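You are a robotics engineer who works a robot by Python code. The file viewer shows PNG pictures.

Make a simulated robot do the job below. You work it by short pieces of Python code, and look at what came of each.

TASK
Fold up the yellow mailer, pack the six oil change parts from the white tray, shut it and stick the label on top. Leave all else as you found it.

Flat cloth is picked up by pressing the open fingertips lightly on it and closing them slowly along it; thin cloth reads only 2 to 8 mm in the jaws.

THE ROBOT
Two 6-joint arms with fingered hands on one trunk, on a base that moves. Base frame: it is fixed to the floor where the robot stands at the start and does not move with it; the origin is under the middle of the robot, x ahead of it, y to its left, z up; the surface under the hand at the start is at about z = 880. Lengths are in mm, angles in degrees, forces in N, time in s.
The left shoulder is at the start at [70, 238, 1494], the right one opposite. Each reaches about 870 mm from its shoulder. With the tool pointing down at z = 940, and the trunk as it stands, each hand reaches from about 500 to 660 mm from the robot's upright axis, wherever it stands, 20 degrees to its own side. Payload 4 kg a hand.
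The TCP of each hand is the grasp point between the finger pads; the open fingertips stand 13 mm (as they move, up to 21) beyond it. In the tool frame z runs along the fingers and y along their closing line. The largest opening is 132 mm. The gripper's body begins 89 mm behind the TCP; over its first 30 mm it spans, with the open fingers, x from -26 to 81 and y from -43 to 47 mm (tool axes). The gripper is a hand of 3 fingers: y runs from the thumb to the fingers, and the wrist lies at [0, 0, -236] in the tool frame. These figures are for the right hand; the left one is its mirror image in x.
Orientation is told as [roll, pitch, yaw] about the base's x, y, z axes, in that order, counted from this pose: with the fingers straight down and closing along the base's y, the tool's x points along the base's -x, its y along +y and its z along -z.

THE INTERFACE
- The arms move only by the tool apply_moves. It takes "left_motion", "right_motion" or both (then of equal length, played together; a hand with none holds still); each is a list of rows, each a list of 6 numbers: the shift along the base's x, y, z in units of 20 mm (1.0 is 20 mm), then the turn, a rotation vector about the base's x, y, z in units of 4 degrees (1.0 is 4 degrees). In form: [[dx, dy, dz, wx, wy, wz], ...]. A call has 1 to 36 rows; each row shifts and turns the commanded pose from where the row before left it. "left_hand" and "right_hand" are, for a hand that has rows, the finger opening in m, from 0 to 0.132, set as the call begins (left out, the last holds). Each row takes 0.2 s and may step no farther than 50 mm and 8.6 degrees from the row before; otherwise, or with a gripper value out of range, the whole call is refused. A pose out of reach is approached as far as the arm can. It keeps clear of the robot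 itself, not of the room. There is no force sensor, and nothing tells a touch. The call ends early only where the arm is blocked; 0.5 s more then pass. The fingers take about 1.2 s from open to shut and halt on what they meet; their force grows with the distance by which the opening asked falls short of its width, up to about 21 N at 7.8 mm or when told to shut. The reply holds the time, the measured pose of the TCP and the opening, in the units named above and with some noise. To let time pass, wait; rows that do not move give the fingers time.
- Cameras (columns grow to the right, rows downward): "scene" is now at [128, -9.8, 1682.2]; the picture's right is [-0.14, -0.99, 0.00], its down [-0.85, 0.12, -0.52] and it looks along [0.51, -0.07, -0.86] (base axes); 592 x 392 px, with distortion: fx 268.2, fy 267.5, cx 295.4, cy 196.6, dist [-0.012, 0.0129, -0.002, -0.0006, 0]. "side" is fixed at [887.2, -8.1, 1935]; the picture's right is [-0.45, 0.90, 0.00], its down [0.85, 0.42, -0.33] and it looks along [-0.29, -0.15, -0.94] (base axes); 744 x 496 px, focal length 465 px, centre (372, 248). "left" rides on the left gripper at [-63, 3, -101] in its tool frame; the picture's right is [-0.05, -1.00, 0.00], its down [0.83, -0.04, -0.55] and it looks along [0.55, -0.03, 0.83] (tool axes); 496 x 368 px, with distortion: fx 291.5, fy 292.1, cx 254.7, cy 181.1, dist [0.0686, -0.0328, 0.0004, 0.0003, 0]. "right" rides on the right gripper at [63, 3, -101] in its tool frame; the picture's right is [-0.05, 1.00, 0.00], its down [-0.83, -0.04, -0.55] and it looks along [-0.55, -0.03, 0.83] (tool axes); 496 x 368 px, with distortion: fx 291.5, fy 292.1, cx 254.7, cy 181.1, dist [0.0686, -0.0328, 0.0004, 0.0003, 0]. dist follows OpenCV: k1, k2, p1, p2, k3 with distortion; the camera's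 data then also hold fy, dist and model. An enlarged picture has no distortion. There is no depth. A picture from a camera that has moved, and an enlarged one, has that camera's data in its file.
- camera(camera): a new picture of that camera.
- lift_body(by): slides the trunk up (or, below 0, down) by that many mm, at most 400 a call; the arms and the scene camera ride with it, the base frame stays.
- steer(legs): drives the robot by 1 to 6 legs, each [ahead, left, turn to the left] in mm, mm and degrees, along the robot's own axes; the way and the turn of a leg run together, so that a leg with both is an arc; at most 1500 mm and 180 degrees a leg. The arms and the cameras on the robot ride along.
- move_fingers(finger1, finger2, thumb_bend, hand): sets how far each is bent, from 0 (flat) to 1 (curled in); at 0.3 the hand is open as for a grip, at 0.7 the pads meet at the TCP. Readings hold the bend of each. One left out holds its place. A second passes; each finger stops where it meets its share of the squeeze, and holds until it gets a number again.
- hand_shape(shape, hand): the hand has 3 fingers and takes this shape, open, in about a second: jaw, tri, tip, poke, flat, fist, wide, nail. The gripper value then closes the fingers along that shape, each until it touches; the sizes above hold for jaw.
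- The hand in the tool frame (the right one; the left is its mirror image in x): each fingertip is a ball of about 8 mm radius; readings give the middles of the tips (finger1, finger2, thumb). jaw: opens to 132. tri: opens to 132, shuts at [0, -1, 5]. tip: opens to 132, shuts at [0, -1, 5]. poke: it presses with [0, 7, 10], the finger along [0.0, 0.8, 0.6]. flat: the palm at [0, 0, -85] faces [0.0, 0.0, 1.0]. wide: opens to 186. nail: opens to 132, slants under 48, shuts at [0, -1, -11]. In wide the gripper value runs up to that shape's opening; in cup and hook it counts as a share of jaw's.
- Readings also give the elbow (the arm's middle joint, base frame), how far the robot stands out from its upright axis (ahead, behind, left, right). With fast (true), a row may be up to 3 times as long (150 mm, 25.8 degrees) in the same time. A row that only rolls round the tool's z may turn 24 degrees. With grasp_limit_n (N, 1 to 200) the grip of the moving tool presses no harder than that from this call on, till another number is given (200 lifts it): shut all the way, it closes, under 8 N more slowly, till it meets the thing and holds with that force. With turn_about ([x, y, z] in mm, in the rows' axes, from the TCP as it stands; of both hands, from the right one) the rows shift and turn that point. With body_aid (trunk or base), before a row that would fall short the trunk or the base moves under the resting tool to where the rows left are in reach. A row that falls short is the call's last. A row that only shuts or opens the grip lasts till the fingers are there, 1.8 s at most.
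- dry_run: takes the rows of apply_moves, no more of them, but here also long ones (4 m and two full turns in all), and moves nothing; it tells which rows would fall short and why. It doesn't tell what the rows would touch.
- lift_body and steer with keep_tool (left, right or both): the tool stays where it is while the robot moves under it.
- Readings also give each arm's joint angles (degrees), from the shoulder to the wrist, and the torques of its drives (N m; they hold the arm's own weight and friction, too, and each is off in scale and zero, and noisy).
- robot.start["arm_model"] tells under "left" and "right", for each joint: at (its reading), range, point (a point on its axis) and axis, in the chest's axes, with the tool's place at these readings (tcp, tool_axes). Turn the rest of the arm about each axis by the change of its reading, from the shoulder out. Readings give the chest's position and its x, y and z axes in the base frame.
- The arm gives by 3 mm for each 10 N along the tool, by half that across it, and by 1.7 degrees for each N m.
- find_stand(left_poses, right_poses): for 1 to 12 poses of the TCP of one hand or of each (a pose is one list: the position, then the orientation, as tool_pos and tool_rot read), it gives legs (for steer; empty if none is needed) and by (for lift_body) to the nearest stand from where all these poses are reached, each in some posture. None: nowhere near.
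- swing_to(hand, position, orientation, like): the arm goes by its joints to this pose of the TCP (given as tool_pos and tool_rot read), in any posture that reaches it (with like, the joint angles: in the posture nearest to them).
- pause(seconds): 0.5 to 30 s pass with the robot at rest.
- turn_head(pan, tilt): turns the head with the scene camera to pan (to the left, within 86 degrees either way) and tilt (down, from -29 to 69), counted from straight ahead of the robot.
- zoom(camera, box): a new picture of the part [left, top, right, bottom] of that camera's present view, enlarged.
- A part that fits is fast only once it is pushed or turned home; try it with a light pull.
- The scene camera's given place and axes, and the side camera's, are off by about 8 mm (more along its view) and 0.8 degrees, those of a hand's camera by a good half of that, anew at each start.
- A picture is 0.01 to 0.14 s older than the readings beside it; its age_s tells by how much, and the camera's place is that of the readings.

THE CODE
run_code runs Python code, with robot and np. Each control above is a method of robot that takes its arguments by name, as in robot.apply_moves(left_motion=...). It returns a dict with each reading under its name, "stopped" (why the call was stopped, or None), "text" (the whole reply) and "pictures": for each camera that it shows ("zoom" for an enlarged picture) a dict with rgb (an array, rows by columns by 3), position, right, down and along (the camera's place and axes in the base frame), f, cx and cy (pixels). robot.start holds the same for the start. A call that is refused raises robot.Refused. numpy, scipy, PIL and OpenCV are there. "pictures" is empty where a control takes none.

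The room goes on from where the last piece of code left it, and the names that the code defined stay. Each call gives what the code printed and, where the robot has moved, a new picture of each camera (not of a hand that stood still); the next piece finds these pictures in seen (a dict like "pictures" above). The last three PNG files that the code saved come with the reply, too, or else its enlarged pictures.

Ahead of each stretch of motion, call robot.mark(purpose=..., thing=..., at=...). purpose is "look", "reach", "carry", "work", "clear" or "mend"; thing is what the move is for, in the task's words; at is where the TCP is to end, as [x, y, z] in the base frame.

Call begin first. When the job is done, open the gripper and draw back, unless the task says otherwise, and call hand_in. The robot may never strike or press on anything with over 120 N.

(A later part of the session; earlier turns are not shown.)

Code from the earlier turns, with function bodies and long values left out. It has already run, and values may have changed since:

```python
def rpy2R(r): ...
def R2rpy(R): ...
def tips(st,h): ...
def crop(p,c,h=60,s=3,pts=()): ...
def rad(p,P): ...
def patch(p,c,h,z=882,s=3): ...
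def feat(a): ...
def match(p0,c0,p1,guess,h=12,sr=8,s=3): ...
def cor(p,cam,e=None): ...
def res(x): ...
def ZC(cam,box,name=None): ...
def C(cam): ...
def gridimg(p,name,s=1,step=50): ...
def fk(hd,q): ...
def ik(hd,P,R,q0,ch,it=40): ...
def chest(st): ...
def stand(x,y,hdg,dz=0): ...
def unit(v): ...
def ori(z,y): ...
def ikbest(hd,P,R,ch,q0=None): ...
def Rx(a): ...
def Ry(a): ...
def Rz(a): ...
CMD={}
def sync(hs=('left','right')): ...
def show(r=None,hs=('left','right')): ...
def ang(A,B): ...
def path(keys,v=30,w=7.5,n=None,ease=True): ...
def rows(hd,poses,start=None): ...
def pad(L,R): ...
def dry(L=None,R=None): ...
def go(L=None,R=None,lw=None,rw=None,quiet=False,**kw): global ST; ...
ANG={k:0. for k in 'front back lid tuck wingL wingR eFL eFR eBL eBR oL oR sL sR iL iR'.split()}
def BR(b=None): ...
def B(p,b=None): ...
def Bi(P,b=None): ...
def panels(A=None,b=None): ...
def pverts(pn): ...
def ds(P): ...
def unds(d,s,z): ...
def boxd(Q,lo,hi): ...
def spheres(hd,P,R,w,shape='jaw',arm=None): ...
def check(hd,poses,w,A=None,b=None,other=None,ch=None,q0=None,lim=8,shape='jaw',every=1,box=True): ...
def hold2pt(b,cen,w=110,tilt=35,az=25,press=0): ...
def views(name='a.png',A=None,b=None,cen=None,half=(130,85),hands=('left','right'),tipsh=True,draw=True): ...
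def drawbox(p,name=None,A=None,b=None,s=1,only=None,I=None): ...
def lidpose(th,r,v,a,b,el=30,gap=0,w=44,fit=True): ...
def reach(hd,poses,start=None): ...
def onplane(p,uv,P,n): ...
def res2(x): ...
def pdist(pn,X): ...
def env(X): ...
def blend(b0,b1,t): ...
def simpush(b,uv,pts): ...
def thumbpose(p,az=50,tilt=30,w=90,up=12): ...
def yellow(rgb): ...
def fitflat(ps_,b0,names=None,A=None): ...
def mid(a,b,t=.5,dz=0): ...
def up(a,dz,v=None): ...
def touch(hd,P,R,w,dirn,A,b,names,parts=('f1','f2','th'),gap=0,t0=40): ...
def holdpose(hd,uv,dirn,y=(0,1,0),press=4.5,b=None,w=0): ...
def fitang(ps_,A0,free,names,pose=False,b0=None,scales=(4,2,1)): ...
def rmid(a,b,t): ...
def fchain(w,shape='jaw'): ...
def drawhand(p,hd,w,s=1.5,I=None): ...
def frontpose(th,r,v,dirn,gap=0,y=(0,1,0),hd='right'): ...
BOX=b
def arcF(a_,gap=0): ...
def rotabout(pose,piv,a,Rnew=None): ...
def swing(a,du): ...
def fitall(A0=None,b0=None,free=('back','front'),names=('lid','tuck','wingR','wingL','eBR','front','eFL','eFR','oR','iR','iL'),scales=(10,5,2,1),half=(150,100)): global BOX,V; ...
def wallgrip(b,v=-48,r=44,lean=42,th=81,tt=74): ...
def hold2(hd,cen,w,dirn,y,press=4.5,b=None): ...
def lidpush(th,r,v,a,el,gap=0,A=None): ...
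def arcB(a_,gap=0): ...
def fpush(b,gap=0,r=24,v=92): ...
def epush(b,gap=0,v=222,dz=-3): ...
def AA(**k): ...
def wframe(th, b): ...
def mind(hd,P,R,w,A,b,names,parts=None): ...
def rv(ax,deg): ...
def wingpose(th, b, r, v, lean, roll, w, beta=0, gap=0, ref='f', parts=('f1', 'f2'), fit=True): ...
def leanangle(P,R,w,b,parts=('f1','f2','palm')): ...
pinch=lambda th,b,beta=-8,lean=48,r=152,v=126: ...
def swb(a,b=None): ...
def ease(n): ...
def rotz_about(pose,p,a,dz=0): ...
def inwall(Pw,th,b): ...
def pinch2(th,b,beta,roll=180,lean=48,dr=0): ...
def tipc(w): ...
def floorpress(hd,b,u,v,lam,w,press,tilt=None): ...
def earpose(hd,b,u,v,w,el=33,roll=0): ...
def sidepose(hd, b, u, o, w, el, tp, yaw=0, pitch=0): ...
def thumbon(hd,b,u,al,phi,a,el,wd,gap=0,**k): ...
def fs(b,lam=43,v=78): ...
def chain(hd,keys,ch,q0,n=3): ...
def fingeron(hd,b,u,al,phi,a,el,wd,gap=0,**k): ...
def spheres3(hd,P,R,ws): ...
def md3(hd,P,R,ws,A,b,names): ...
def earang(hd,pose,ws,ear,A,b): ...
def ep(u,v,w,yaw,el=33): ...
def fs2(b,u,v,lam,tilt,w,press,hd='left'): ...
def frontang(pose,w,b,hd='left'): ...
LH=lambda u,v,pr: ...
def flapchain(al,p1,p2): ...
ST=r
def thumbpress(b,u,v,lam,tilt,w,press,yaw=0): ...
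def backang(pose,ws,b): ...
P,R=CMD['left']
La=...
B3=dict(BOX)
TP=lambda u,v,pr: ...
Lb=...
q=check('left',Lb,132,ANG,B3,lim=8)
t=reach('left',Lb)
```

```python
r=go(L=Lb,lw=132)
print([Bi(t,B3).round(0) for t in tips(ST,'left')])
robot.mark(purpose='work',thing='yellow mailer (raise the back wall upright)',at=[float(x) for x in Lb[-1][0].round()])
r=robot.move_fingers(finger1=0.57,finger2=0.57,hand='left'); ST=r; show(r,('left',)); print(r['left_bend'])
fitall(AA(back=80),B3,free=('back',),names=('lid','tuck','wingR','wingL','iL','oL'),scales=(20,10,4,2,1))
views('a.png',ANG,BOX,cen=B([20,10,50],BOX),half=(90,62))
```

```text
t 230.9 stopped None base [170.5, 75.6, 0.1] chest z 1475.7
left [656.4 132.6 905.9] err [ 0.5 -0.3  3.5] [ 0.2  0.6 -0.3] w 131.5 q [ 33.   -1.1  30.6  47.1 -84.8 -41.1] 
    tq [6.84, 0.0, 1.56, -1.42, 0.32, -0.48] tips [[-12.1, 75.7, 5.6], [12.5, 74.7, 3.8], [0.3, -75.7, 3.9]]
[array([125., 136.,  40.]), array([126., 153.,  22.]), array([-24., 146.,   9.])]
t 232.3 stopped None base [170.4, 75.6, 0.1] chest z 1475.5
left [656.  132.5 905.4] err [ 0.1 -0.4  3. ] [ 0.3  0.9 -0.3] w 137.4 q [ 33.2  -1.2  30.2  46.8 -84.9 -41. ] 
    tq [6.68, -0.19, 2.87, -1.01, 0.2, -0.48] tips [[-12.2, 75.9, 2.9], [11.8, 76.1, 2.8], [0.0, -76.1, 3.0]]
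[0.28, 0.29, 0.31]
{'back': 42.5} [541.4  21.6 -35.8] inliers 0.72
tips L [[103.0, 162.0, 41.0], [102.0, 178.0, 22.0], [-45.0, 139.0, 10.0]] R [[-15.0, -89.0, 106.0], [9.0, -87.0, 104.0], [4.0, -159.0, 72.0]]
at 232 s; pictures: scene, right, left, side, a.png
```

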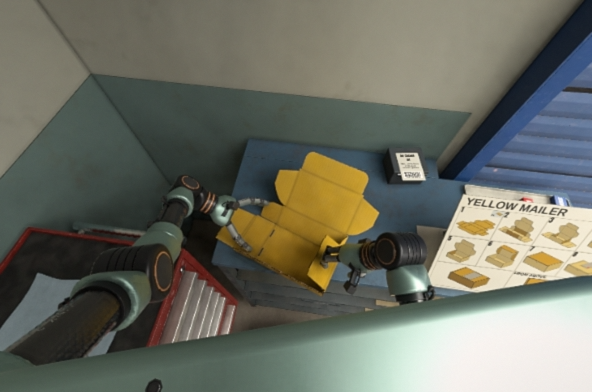

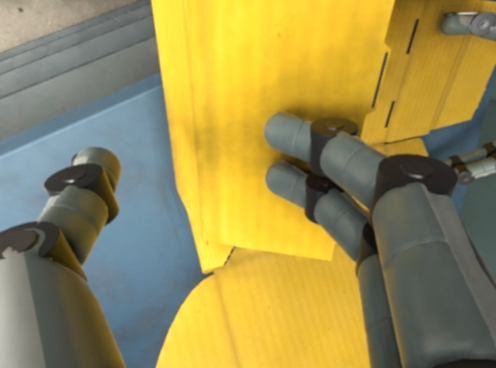

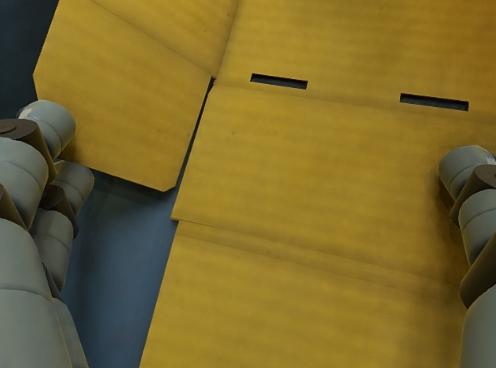

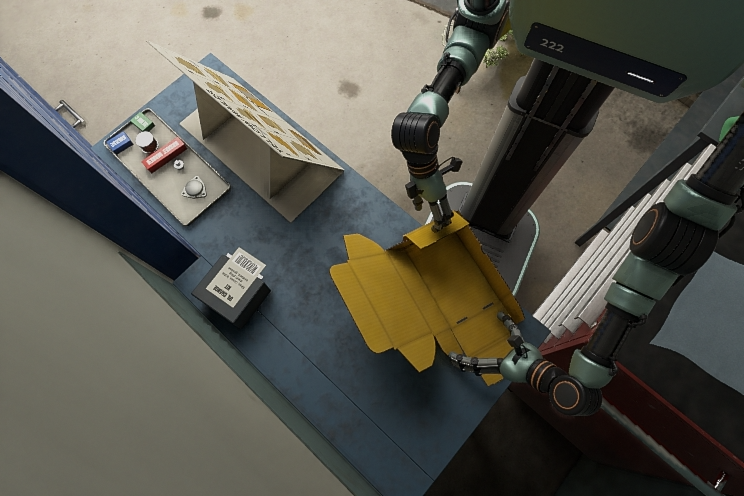

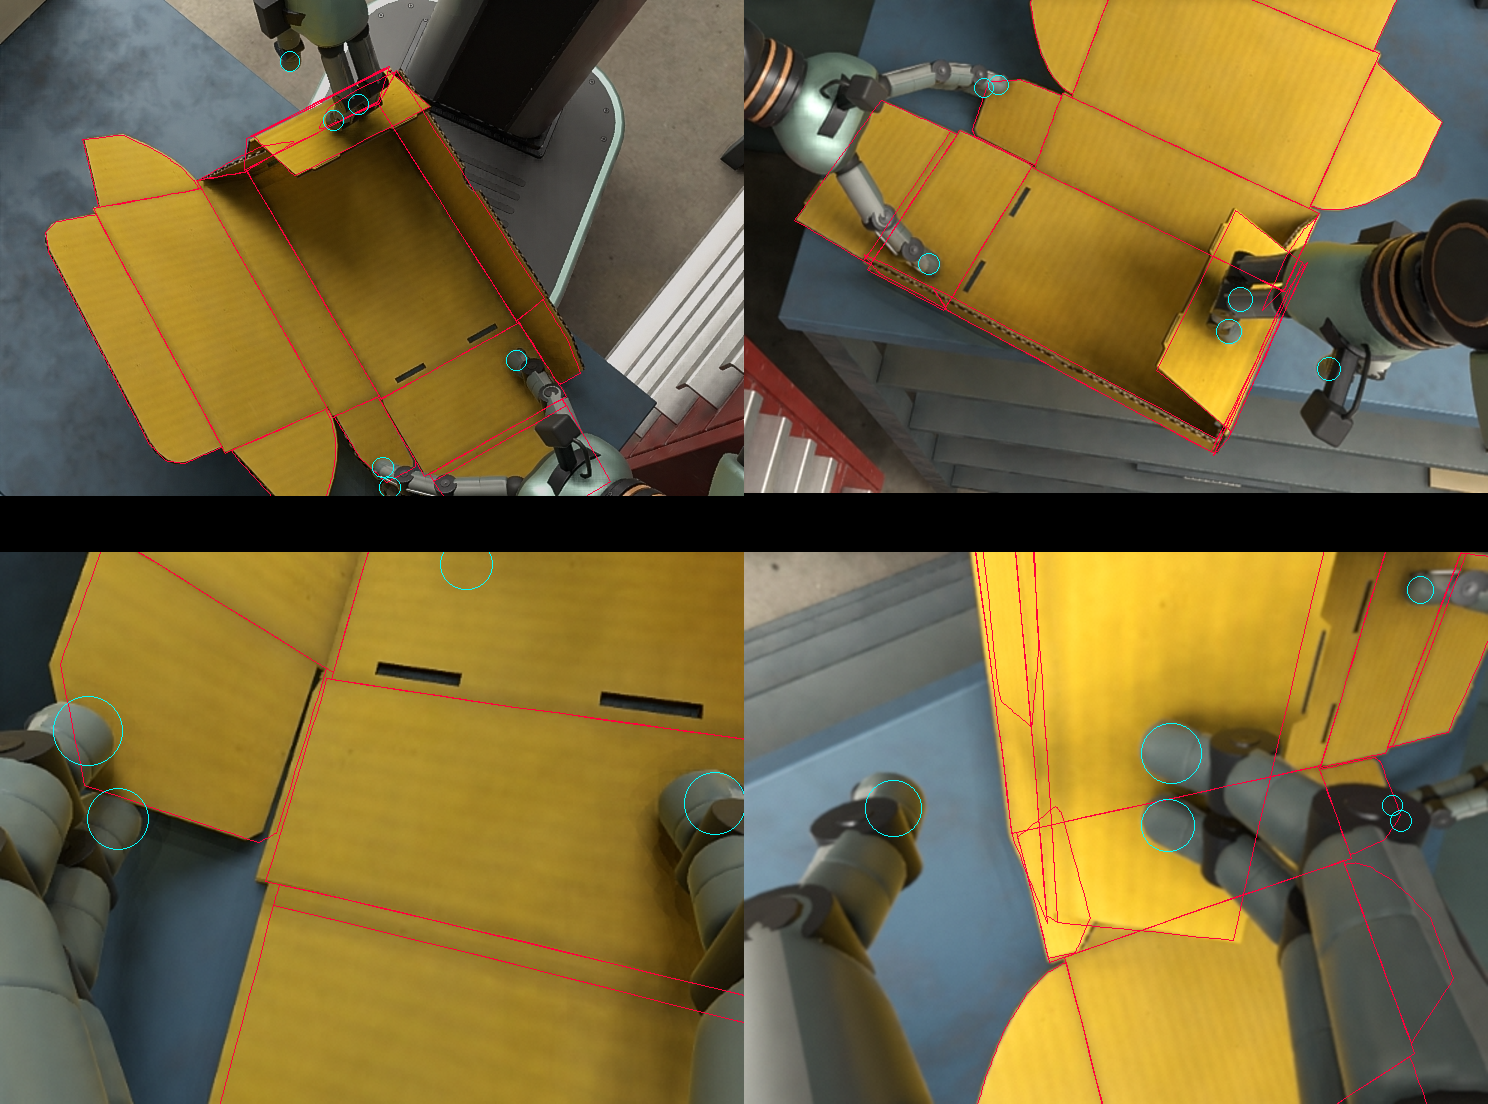

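```python
views('b.png',ANG,BOX,cen=B([90,160,25],BOX),half=(32,22),draw=False,tipsh=False)
print(ds(BOX['c']))
```

```text
[ 47.8 255.  882.8]
at 232 s; pictures: b.png
```

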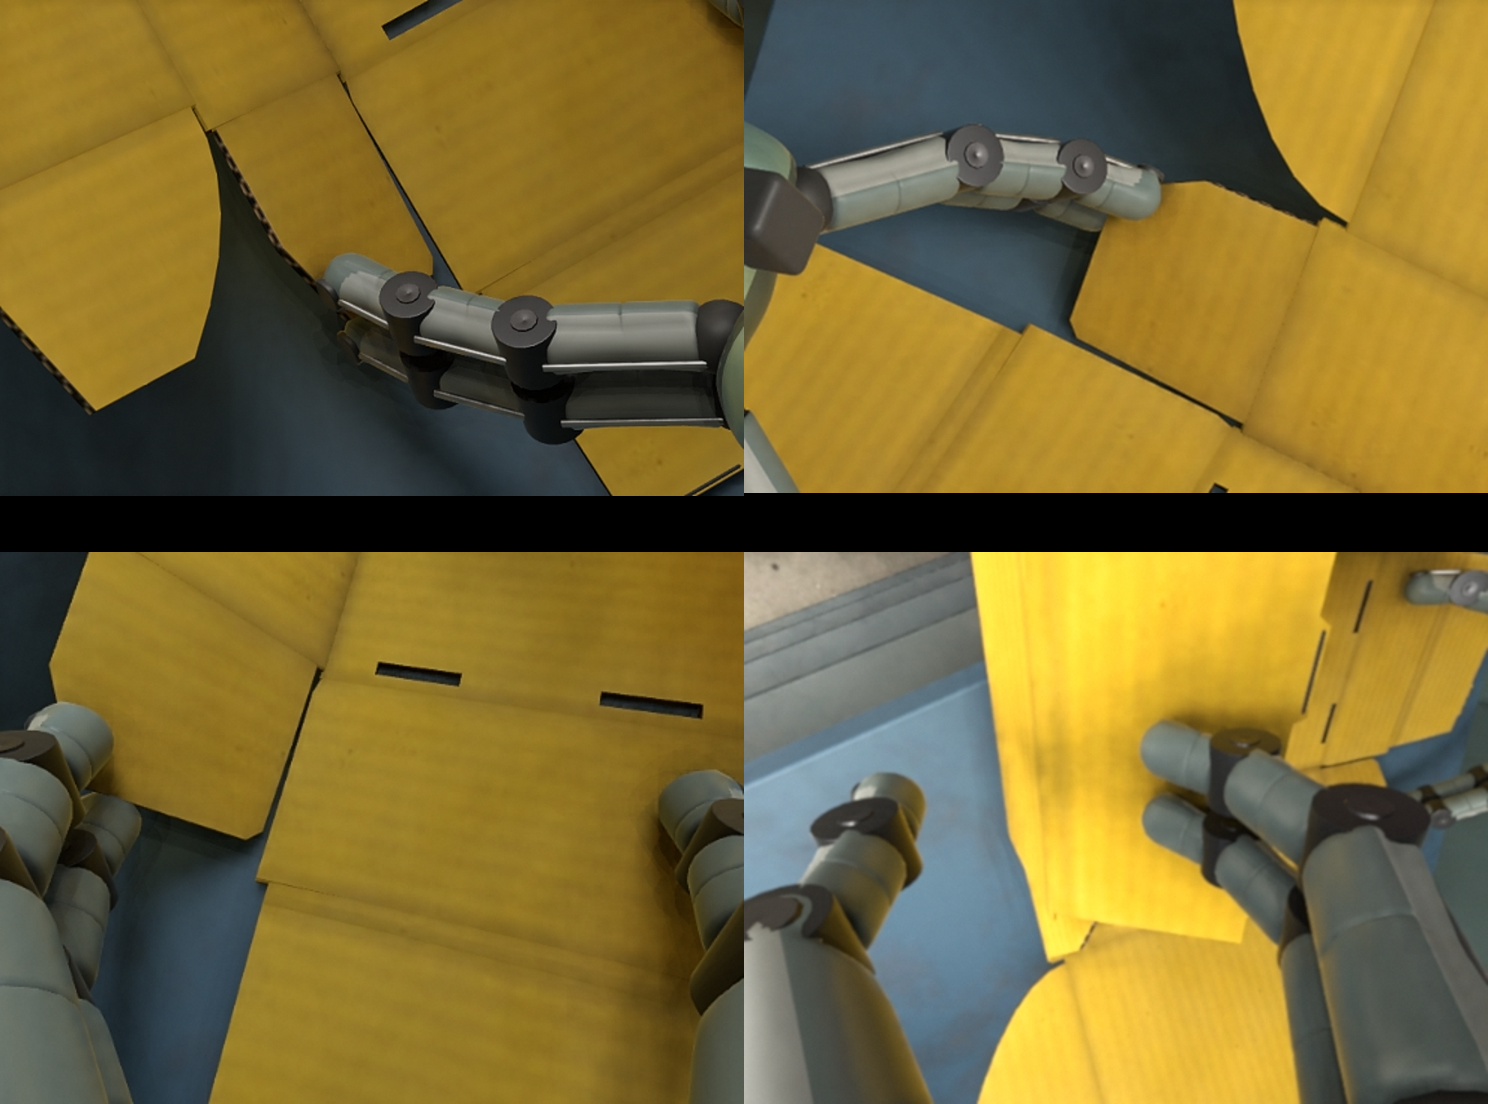

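```python
ANG.update(eBR=100,oR=87,sR=28,iR=28)
views('a.png',ANG,BOX,cen=B([60,-105,60],BOX),half=(26,18))
views('b.png',ANG,BOX,cen=B([60,-105,60],BOX),half=(26,18),draw=False,tipsh=False)
```

```text
at 232 s; pictures: a.png, b.png
```

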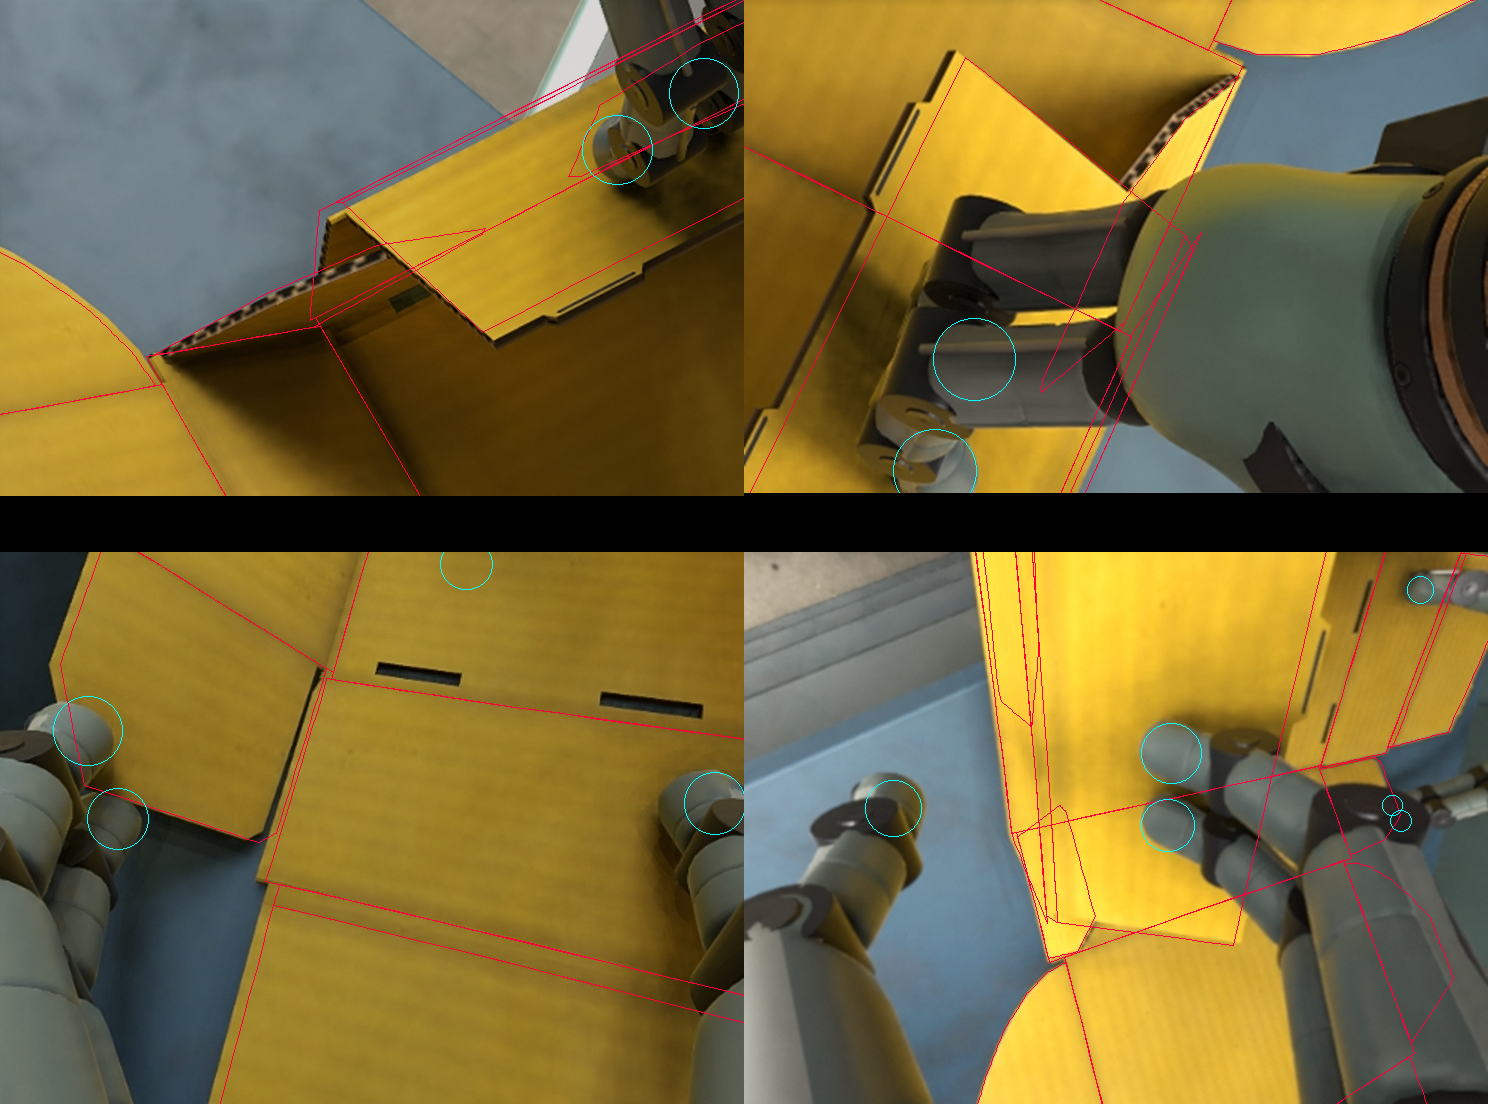

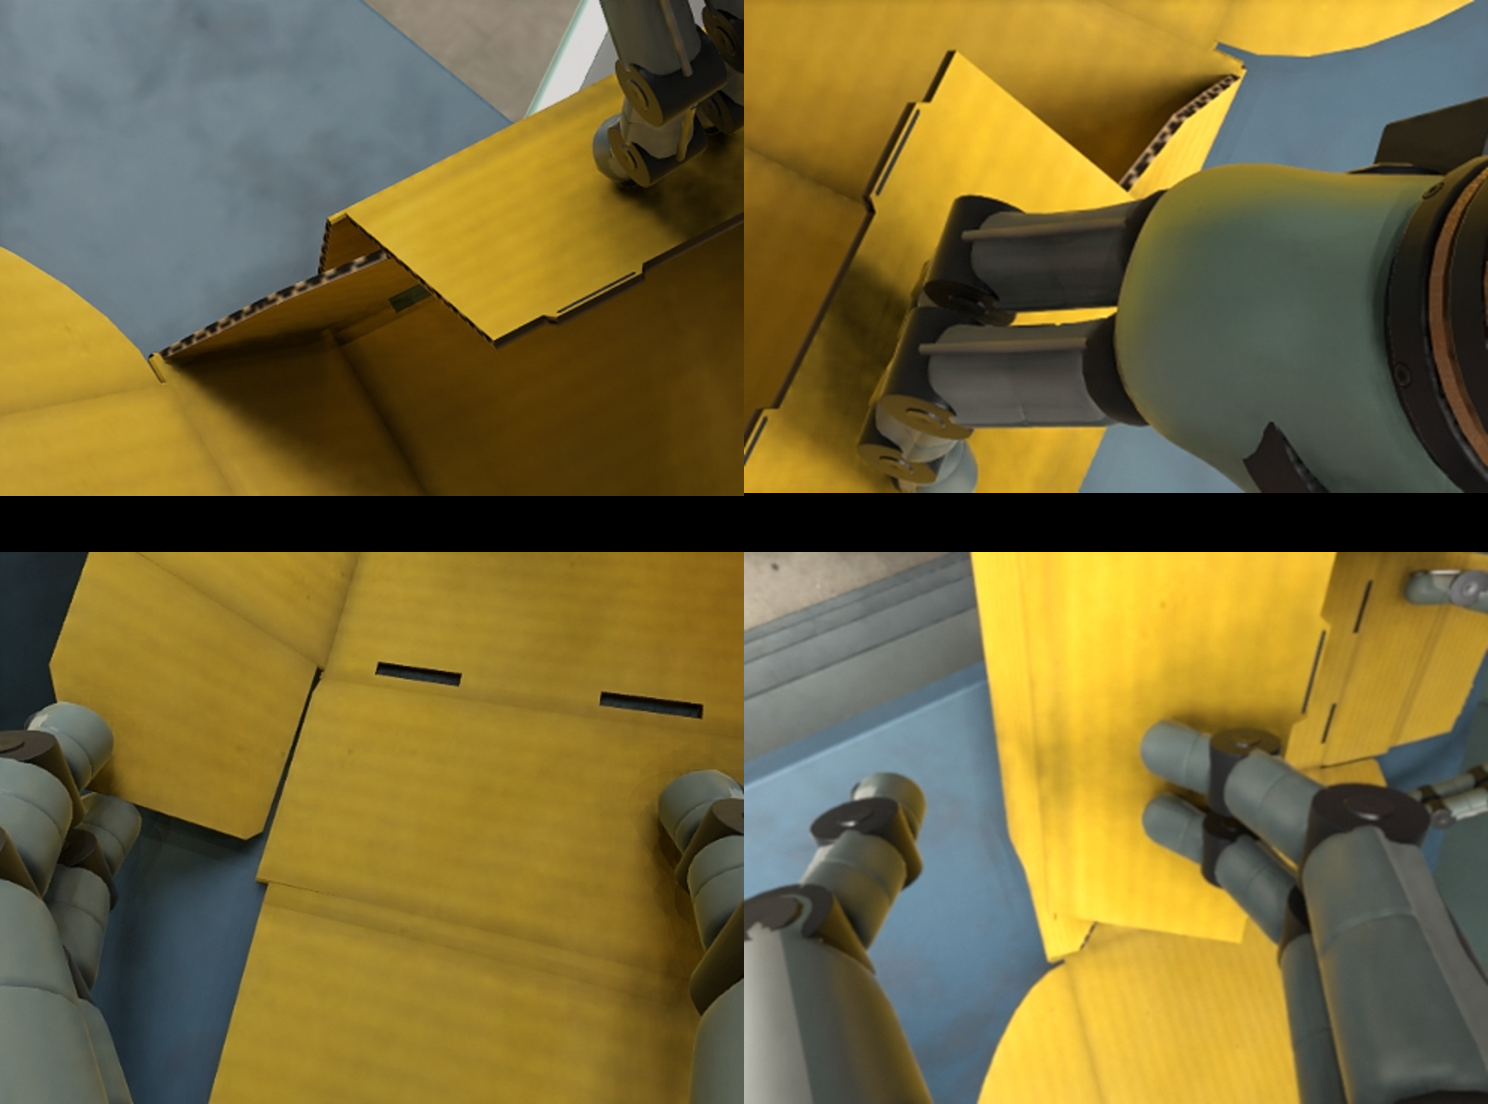

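```python
B4=dict(BOX)
tL=tips(ST,'left'); th0=np.array(tL[2]); PL0,RL0=CMD['left']
thc=PL0+RL0@np.array([0,-75.5,3.8])
yax=RL0[:,1]; hax=unit(np.cross([0,0,1.],yax))   # horizontal axis across the jaw line
def swivel(yaw,tilt,dz=0):
    Q=Rz(yaw)@rv(hax,tilt); return thc+Q@(PL0-thc)+[0,0,dz],Q@RL0
WIDE=np.array([[30,-88],[66,-52],[88,-26],[101,-12.]])
def chainpts(ch_):
    pts=[ch_[3],ch_[0]]+[ch_[0]+(ch_[1]-ch_[0])*t for t in (.25,.5,.75,1)]+[ch_[1]+(ch_[2]-ch_[1])*t for t in (.25,.5,.75,1)]+[(ch_[2]+ch_[3])/2]
    return np.array(pts)
RADS=np.array([8,11.5,10.5,10.5,10.5,10.5,9.5,9.5,9.5,9.5,8.5])
def digit(pose,x,ch_,sg=1):
    c=chainpts(ch_); X=np.c_[np.full(len(c),x),sg*c[:,0],c[:,1]]; return pose[0]+X@pose[1].T
def dmin(X,A,b,names):
    pn=panels(A,b); return min((round(float((np.asarray(pdist(pn[k],X))-RADS).min()),1),k,int((np.asarray(pdist(pn[k],X))-RADS).argmin())) for k in names)
ch=chest(ST); qL=np.array(ST['left_joint angles'])
for yaw,tilt in [(0,0),(10,-2),(10,7),(0,8),(-8,8),(-13,8),(-16,8),(-16,0)]:
    ps=swivel(yaw,tilt); q,e,_=ik('left',*ps,qL,ch); q2,e2,_=ik('left',*ps,qL,(ch[0]-[0,0,70],ch[1]))
    o=[]
    for c_ in (WIDE,fchain(132),fchain(70)):
        X=digit(ps,-12,c_); o.append((Bi(X[0],B4).round(0).tolist(),dmin(X,ANG,B4,['eBL','wingL','back'])))
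    X=digit(ps,12,WIDE)
    print(yaw,tilt,q.round(0)[[1,3,5]],round(e),q2.round(0)[[1,3,5]],round(e2),'\n   f1',o,'\n   f2',Bi(X[0],B4).round(0),dmin(X,ANG,B4,['eBL','wingL','back']))
```

```text
0 0 [ -1.  28. -83.] 0 [ -1.  57. -97.] 0 
   f1 [([122.0, 179.0, 52.0], (15.7, 'eBL', 10)), ([101.0, 161.0, 37.0], (-4.2, 'eBL', 0)), ([71.0, 155.0, 33.0], (12.5, 'eBL', 0))] 
   f2 [122. 194.  34.] (16.9, 'eBL', 10)
10 -2 [  1.  47. -82.] 0 [  1.  68. -91.] 0 
   f1 [([111.0, 206.0, 58.0], (32.3, 'eBL', 0)), ([94.0, 186.0, 42.0], (9.2, 'eBL', 0)), ([66.0, 174.0, 37.0], (19.2, 'eBL', 0))] 
   f2 [109. 222.  40.] (39.9, 'eBL', 0)
10 7 [  0.  29. -81.] 0 [  0.  58. -94.] 0 
   f1 [([117.0, 209.0, 31.0], (28.2, 'eBL', 0)), ([98.0, 187.0, 19.0], (5.5, 'eBL', 0)), ([69.0, 176.0, 18.0], (3.6, 'eBL', 0))] 
   f2 [112. 223.  12.] (43.8, 'eBL', 10)
0 8 [ -2.   2. -78.] 15 [ -2.  46. -97.] 0 
   f1 [([127.0, 180.0, 28.0], (5.4, 'eBL', 9)), ([104.0, 162.0, 17.0], (-9.7, 'eBL', 9)), ([74.0, 155.0, 16.0], (-1.4, 'eBL', 0))] 
   f2 [124. 195.   9.] (21.7, 'eBL', 9)
-8 8 [ -3.   2. -81.] 29 [ -4.  35. -98.] 0 
   f1 [([131.0, 156.0, 28.0], (-3.9, 'eBL', 8)), ([106.0, 141.0, 17.0], (-9.5, 'eBL', 9)), ([75.0, 139.0, 16.0], (-2.2, 'eBL', 0))] 
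   f2 [130. 171.   9.] (6.2, 'eBL', 8)
-13 8 [ -4.   2. -83.] 37 [ -5.  26. -98.] 0 
   f1 [([132.0, 140.0, 28.0], (-8.9, 'eBL', 8)), ([105.0, 128.0, 17.0], (-9.0, 'eBL', 9)), ([74.0, 129.0, 16.0], (-1.8, 'eBL', 0))] 
   f2 [132. 156.   9.] (-2.4, 'eBL', 6)
-16 8 [ -5.   2. -85.] 41 [ -6.  16. -95.] 0 
   f1 [([132.0, 131.0, 28.0], (-9.9, 'eBL', 8)), ([105.0, 120.0, 17.0], (-9.0, 'eBL', 9)), ([74.0, 122.0, 16.0], (-1.4, 'eBL', 0))] 
   f2 [133. 146.   9.] (-8.3, 'eBL', 6)
-16 0 [ -4.   2. -82.] 22 [  -5.   40. -101.] 0 
   f1 [([127.0, 131.0, 52.0], (-5.7, 'wingL', 0)), ([102.0, 120.0, 37.0], (-4.5, 'eBL', 0)), ([71.0, 123.0, 33.0], (12.5, 'eBL', 0))] 
   f2 [131. 146.  34.] (-4.6, 'eBL', 9)
at 232 s; pictures: none, as the robot has not moved
```

```python
qR=np.array(ST['right_joint angles'])
def fing(b,u,al,phi,a,el,yaw=0,gap=0,y=9.4):
    H0,H1,H2,d,n=flapchain(al,phi,0); p=H2+d*a+n*(9.5+gap)
    return sidepose('right',b,u,p[0],p[1],el,(0,y,4.5),yaw=yaw)
for dz in (0,-90):
    chl=(ch[0]+[0,0,dz],ch[1])
    for ps in [CMD['right'],fing(B4,-3,90,90,42,64,5),fing(B4,-3,90,130,45,68,3),fing(B4,-3,90,178,48,72,0),fing(B4,-3,90,178,48,80,0)]:
        q,e,_=ik('right',*ps,qR,chl); print(dz,q.round(0),round(e))
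robot.mark(purpose='mend',thing='yellow mailer (get the fingers behind the back-left ear)',at=[float(x) for x in swivel(-8,8)[0].round()])
r=robot.lift_body(by=-90,keep_tool='both'); ST=r; show(r)
```

```text
0 [-30.  -4.   0. 129.  19. -86. -61.] 0
0 [-27.  -9.   0. 122.  15. -83. -64.] 0
0 [-26. -10.   0. 117.   9. -80. -64.] 16
0 [-28.  -9.   0. 114.   7. -77. -60.] 0
0 [-24. -10.   0. 113.  -6. -83. -61.] 48
-90 [ -26.   -7.    0.  143.   17. -104.  -57.] 0
-90 [ -24.  -10.    0.  137.   10. -101.  -63.] 30
-90 [-25. -10.   0. 132.   3. -97. -66.] 59
-90 [-28. -10.   0. 130.   3. -93. -62.] 31
-90 [-24. -10.   0. 129. -14. -99. -68.] 104
t 234.4 stopped None base [170.4, 75.6, 0.1] chest z 1384.7
left [657.3 133.  905.9] err [1.4 0.1 3.5] [ 0.5  0.6 -0.3] w 137.4 q [  23.4   -1.5   63.6   47.3 -101.   -23.9] 
    tq [6.96, 0.14, 3.0, -0.5, -0.11, -0.48] tips [[-12.2, 75.9, 2.9], [11.8, 76.1, 2.8], [0.1, -75.7, 4.4]]
right [481.4 -57.2 989.1] err [ 5.6  0.2 -1. ] [ 0.6 -0.4 -0. ] w 63.7 q [ -25.6   -5.1  142.7   19.3 -103.2  -55.7] 
    tq [1.06, -1.73, 5.58, 0.28, 0.24, -0.09] tips [[12.5, 9.4, 4.5], [-11.9, 13.1, 5.0], [0.2, -67.8, 4.0]]
at 235 s; pictures: scene, side
```

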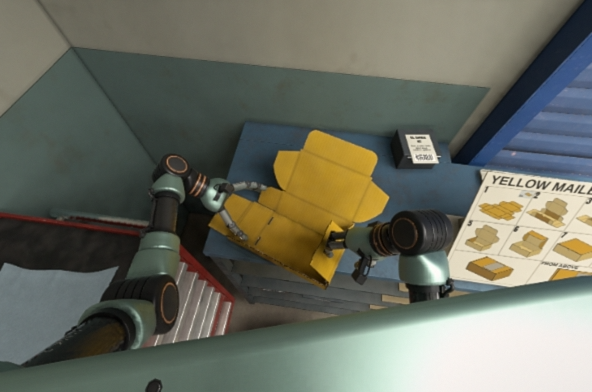

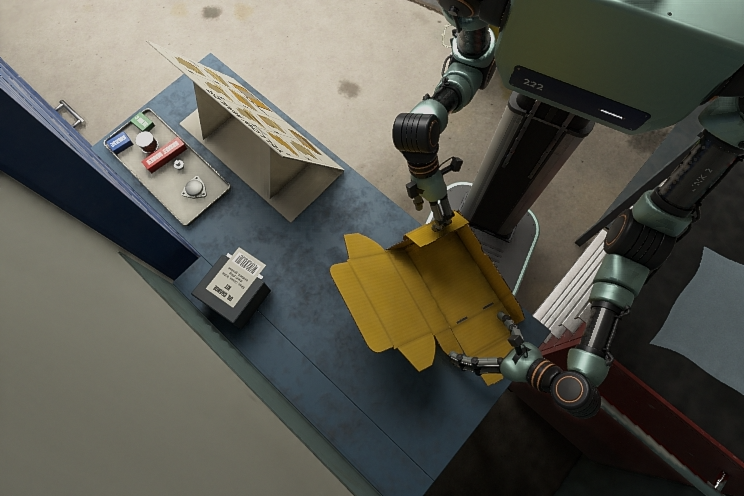

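```python
Lp=[swivel(3,-1.5),swivel(7,-2),swivel(9,-1)]
r=go(L=Lp)
r=robot.move_fingers(finger1=0.04,finger2=0.04,hand='left'); ST=r; show(r,('left',)); print(r['left_bend'])
fitall(AA(),BOX,free=('back',),names=('lid','tuck','wingR','wingL','iL','oL'),scales=(8,4,2,1))
views('a.png',ANG,BOX,cen=B([20,10,50],BOX),half=(90,62))
```

```text
t 235.7 stopped None base [170.4, 75.6, 0.1] chest z 1385.7
left [659.1 144.7 906.8] err [0.  0.6 3.1] [ 0.5  0.9 -0.7] w 133.2 q [ 17.8   0.6  72.   50.6 -96.3 -17.4] 
    tq [7.72, 1.07, 3.43, -0.7, 0.22, -0.4] tips [[-12.1, 72.8, 3.3], [11.7, 73.7, 4.8], [0.0, -75.3, 4.1]]
t 237.1 stopped None base [170.4, 75.6, 0.1] chest z 1385.7
left [659.3 144.8 906.8] err [0.2 0.7 3.1] [ 0.5  1.  -0.8] w 161.0 q [ 17.9   0.6  71.9  50.6 -96.4 -17.3] 
    tq [6.66, 0.6, 3.4, -0.76, 0.35, -0.39] tips [[-12.0, 99.7, -11.0], [12.2, 99.9, -10.1], [-0.1, -76.4, 4.0]]
[0.05, 0.04, 0.18]
{'back': 42.9} [541.4  21.8 -36.1] inliers 0.7
tips L [[113.0, 203.0, 56.0], [110.0, 218.0, 37.0], [-46.0, 140.0, 10.0]] R [[-15.0, -89.0, 106.0], [9.0, -88.0, 106.0], [4.0, -158.0, 72.0]]
at 237 s; pictures: scene, left, side, a.png
```

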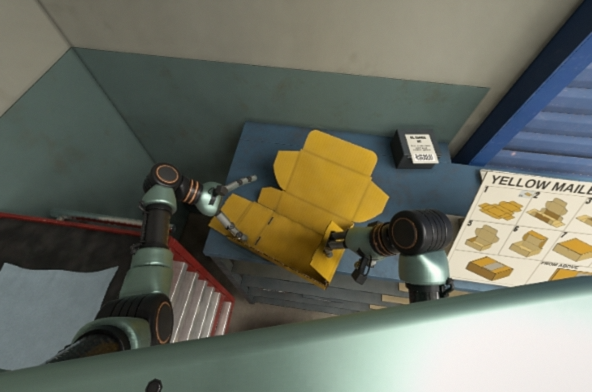

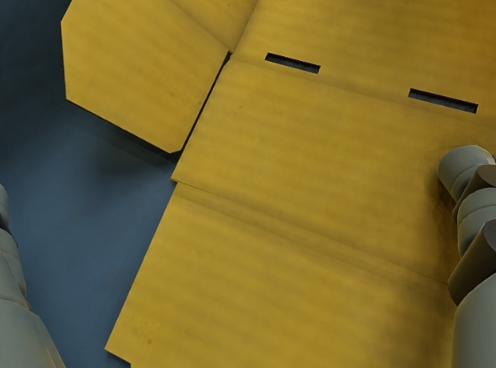

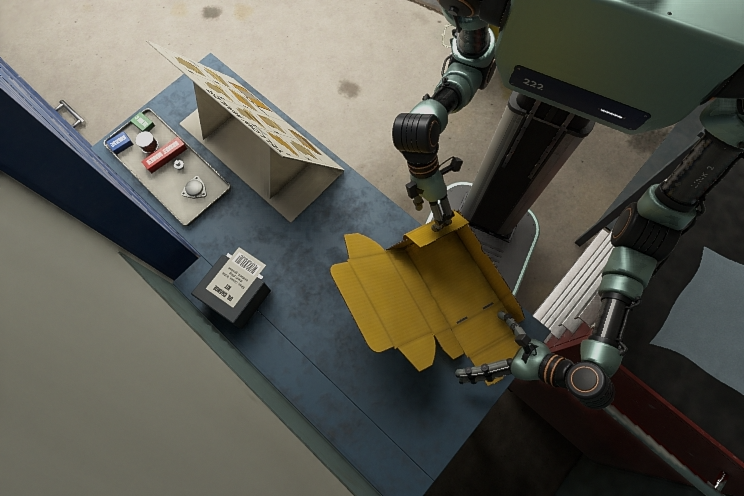

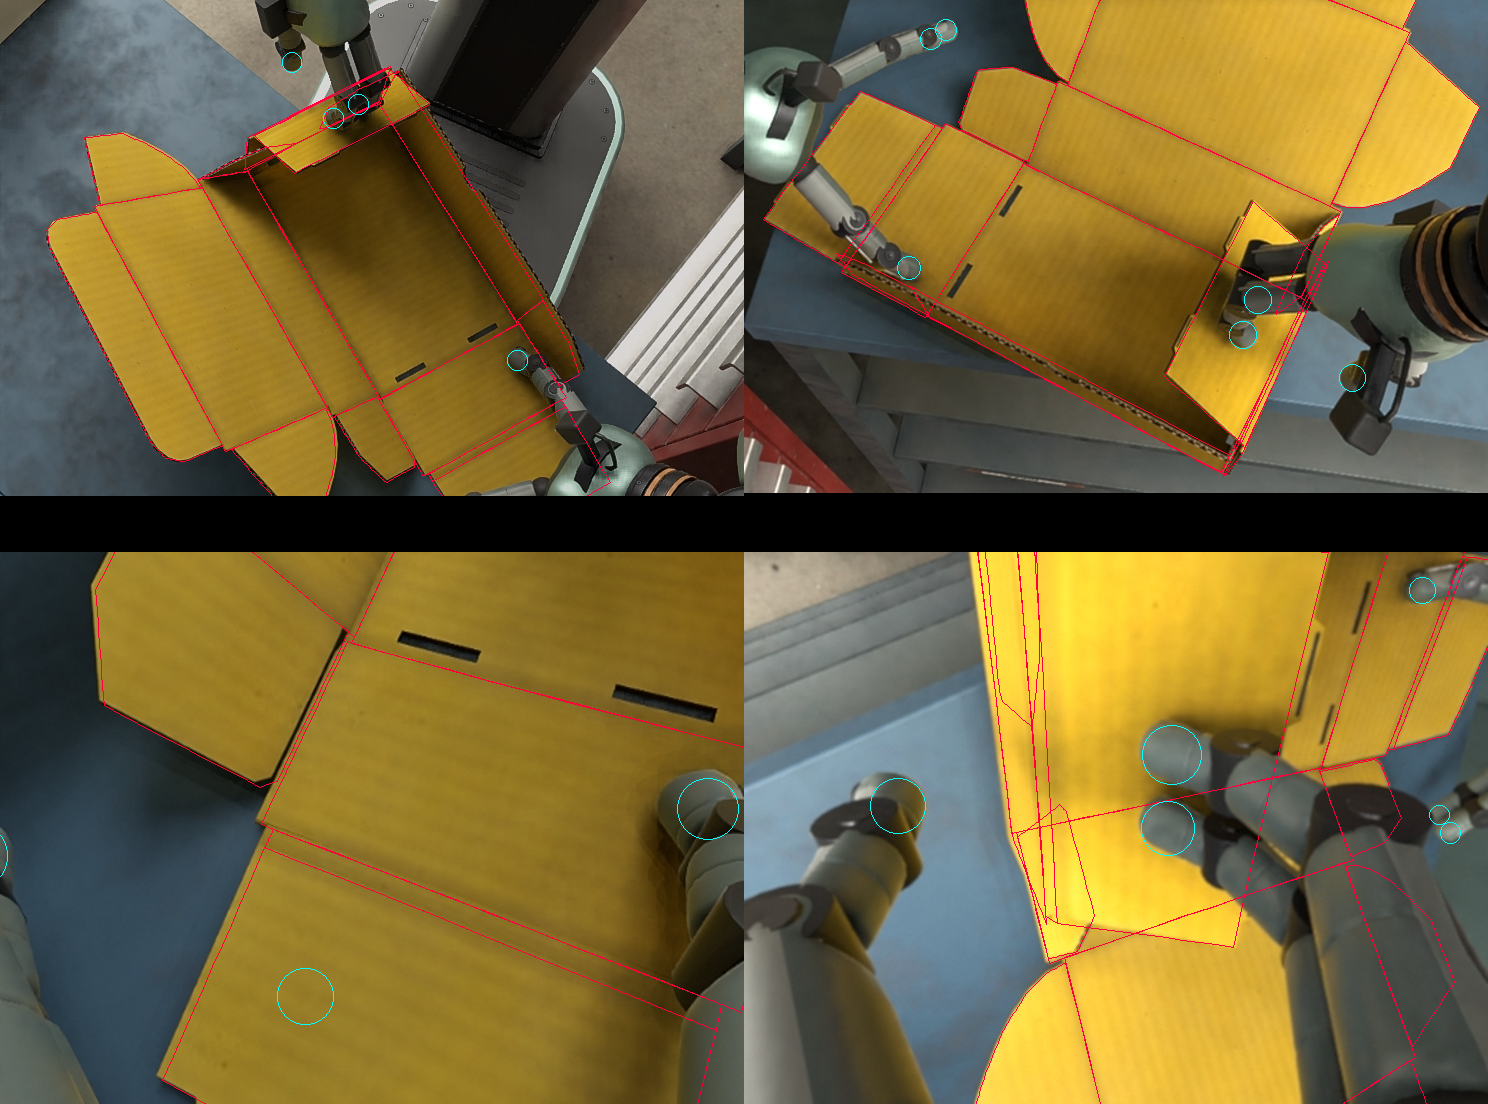

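```python
Lp=[swivel(8,3),swivel(6,6.5),swivel(3,8,-0.5),swivel(-1,8,-1),swivel(-4,8,-1),swivel(-7,8,-1)]
print(reach('left',Lp)[:40])
r=go(L=Lp)
fitall(AA(),BOX,free=('back',),names=('lid','tuck','wingR','wingL','iL','oL'),scales=(8,4,2,1))
views('a.png',ANG,BOX,cen=B([90,150,25],BOX),half=(40,28))
```

```text
every row is in reach
left fingertips at
t 238.7 stopped None base [170.4, 75.5, 0.1] chest z 1384.2
left [653.4 121.9 893.6] err [ 0.3 -2.1  2.7] [ 0.7  1.1 -0.2] w 161.4 q [  33.5   -4.3   45.6   40.2 -103.7  -27. ] 
    tq [9.79, 1.14, 3.65, -1.29, 0.63, -0.67] tips [[-12.0, 99.7, -11.0], [12.2, 99.9, -10.1], [0.2, -74.4, 4.3]]
{'back': 42.9} [541.2  21.6 -36. ] inliers 0.7
tips L [[131.0, 156.0, 27.0], [130.0, 171.0, 7.0], [-42.0, 138.0, 8.0]] R [[-14.0, -91.0, 105.0], [9.0, -89.0, 104.0], [5.0, -159.0, 71.0]]
at 239 s; pictures: scene, left, side, a.png
```

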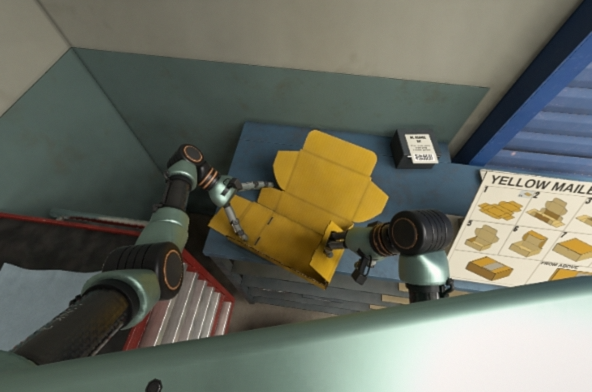

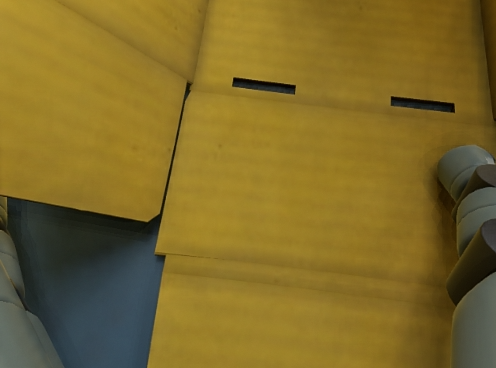

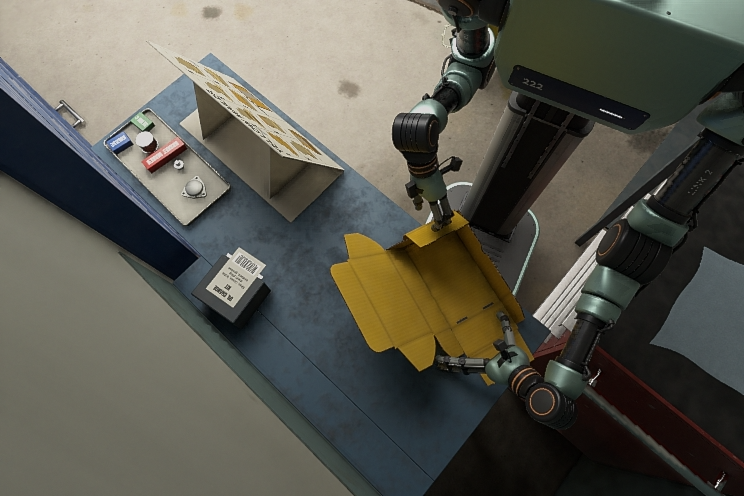

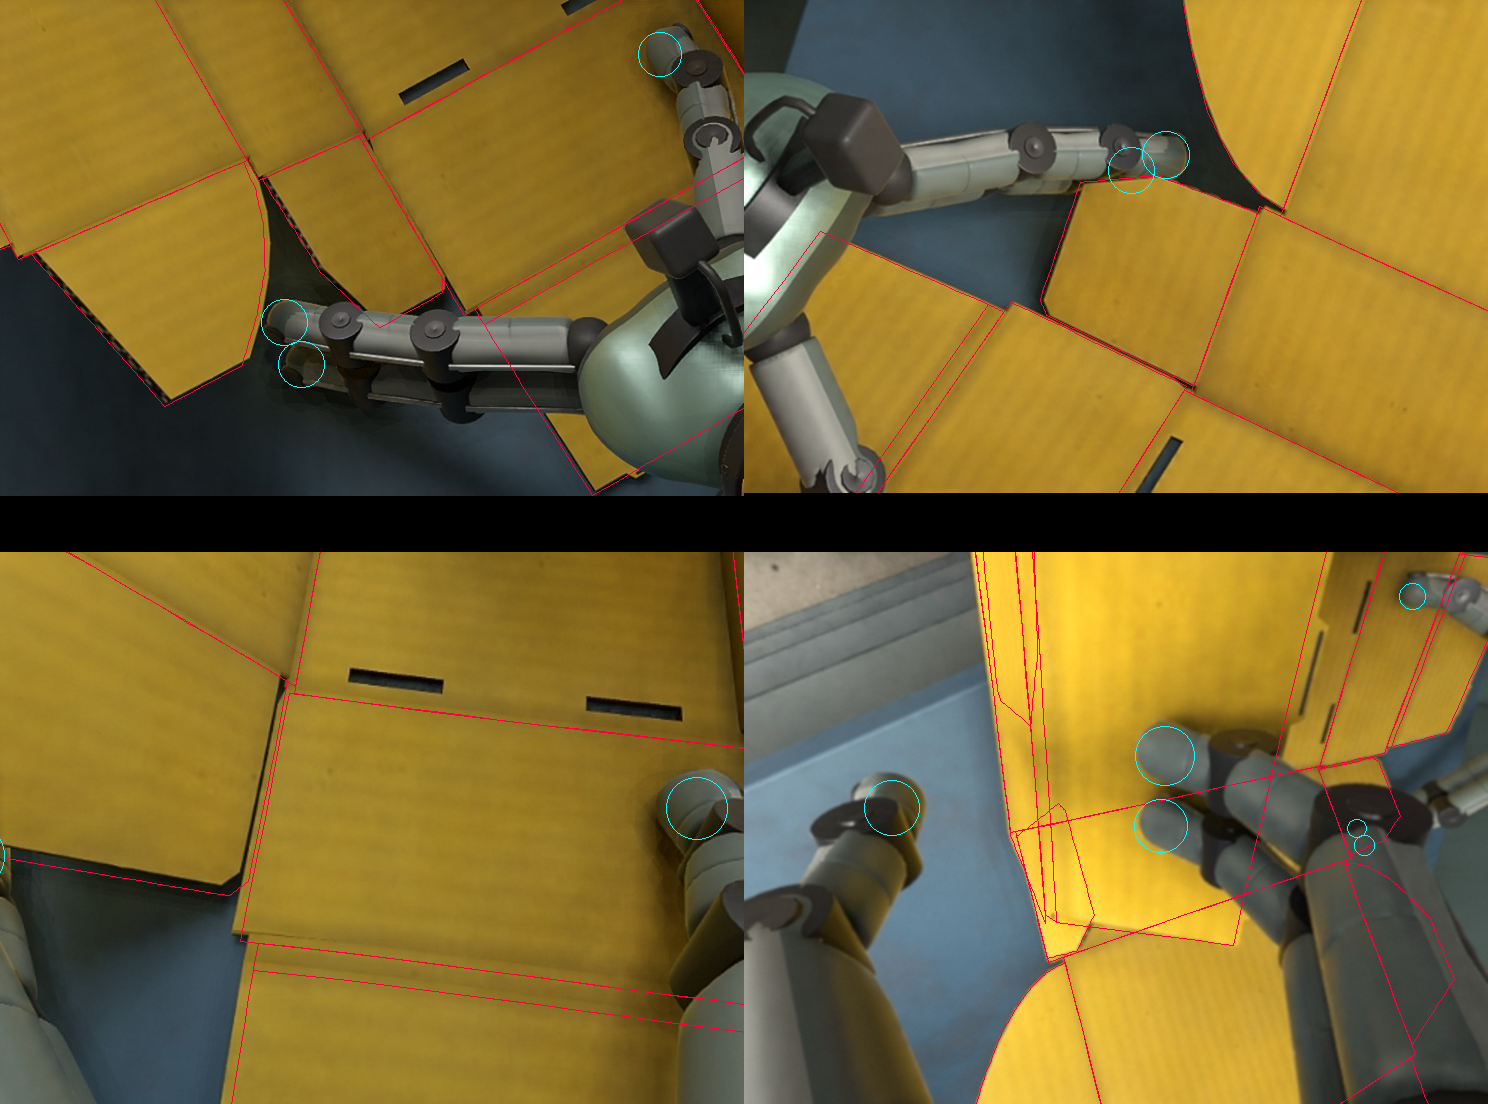

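```python
def chain_y(y):
    if y>=74.5:
        t=(y-74.5)/(101-74.5); return fchain(132)*(1-t)+WIDE*t
    return fchain(2*(y-8.5))
def simcurl(pose,x,b,th,ys):
    out=[]
    for y in ys:
        X=digit(pose,x,chain_y(y))
        f=lambda t: min(float((np.asarray(pdist(panels(AA(back=t),b)[k],X))-RADS).min()) for k in ('eBL','back'))
        n=0
        while f(th)<-0.3 and n<60:
            th+= 0.5 if f(th+0.5)>f(th-0.5) else -0.5; n+=1
        out.append((y,th,dmin(X,AA(back=th),b,['eBL','back'])[2]))
    return out
Pm=np.array(ST['left_tool_pos']); Rm=rpy2R(ST['left_tool_rot']); B4=dict(BOX)
ys=[100,96,92,88,84,80,75,70,65,60,55,50,46]
def swm(yaw,tilt):
    c=Pm+Rm@np.array([0,-75,4]); Q=Rz(yaw)@rv(unit(np.cross([0,0,1.],Rm[:,1])),tilt); return c+Q@(Pm-c),Q@Rm
for yaw,tilt in [(0,0),(0,-1.5),(-4,0),(-8,0),(-8,-1.5)]:
    print(yaw,tilt,simcurl(swm(yaw,tilt),-12,B4,43,ys))
print(np.array([Bi(x,B4) for x in digit((Pm,Rm),-12,WIDE)]).round(0))
```

```text
0 0 [(100, 47.0, 8), (96, 48.0, 7), (92, 48.0, 8), (88, 48.0, 8), (84, 49.0, 7), (80, 50.0, 7), (75, 51.0, 7), (70, 53.0, 8), (65, 56.0, 7), (60, 58.0, 8), (55, 56.0, 8), (50, 55.0, 9), (46, 30.5, 0)]
0 -1.5 [(100, 44.0, 8), (96, 44.0, 9), (92, 45.0, 8), (88, 44.0, 9), (84, 45.0, 8), (80, 46.0, 8), (75, 47.0, 8), (70, 50.0, 8), (65, 53.0, 8), (60, 56.0, 8), (55, 54.0, 9), (50, 55.0, 0), (46, 38.5, 0)]
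-4 0 [(100, 45.0, 8), (96, 46.0, 7), (92, 46.0, 7), (88, 46.0, 8), (84, 47.0, 8), (80, 48.0, 8), (75, 49.0, 8), (70, 52.0, 7), (65, 54.0, 7), (60, 56.0, 8), (55, 55.0, 8), (50, 54.0, 9), (46, 31.0, 0)]
-8 0 [(100, 43.0, 8), (96, 44.0, 8), (92, 45.0, 7), (88, 46.0, 7), (84, 46.0, 8), (80, 47.0, 8), (75, 49.0, 7), (70, 51.0, 7), (65, 53.0, 8), (60, 51.0, 8), (55, 49.0, 9), (50, 26.5, 0), (46, 26.5, 0)]
-8 -1.5 [(100, 41.0, 8), (96, 41.0, 9), (92, 42.0, 9), (88, 43.0, 8), (84, 44.0, 8), (80, 44.0, 9), (75, 46.0, 8), (70, 48.0, 9), (65, 45.0, 9), (60, 44.0, 10), (55, 28.5, 0), (50, 28.5, 0), (46, 28.5, 0)]
[[133. 157.  27.]
 [ 57. 209.  76.]
 [ 67. 203.  71.]
 [ 76. 197.  65.]
 [ 86. 191.  59.]
 [ 95. 185.  53.]
 [101. 180.  49.]
 [107. 176.  45.]
 [113. 171.  40.]
 [119. 167.  36.]
 [126. 162.  32.]]
at 239 s; pictures: none, as the robot has not moved
```

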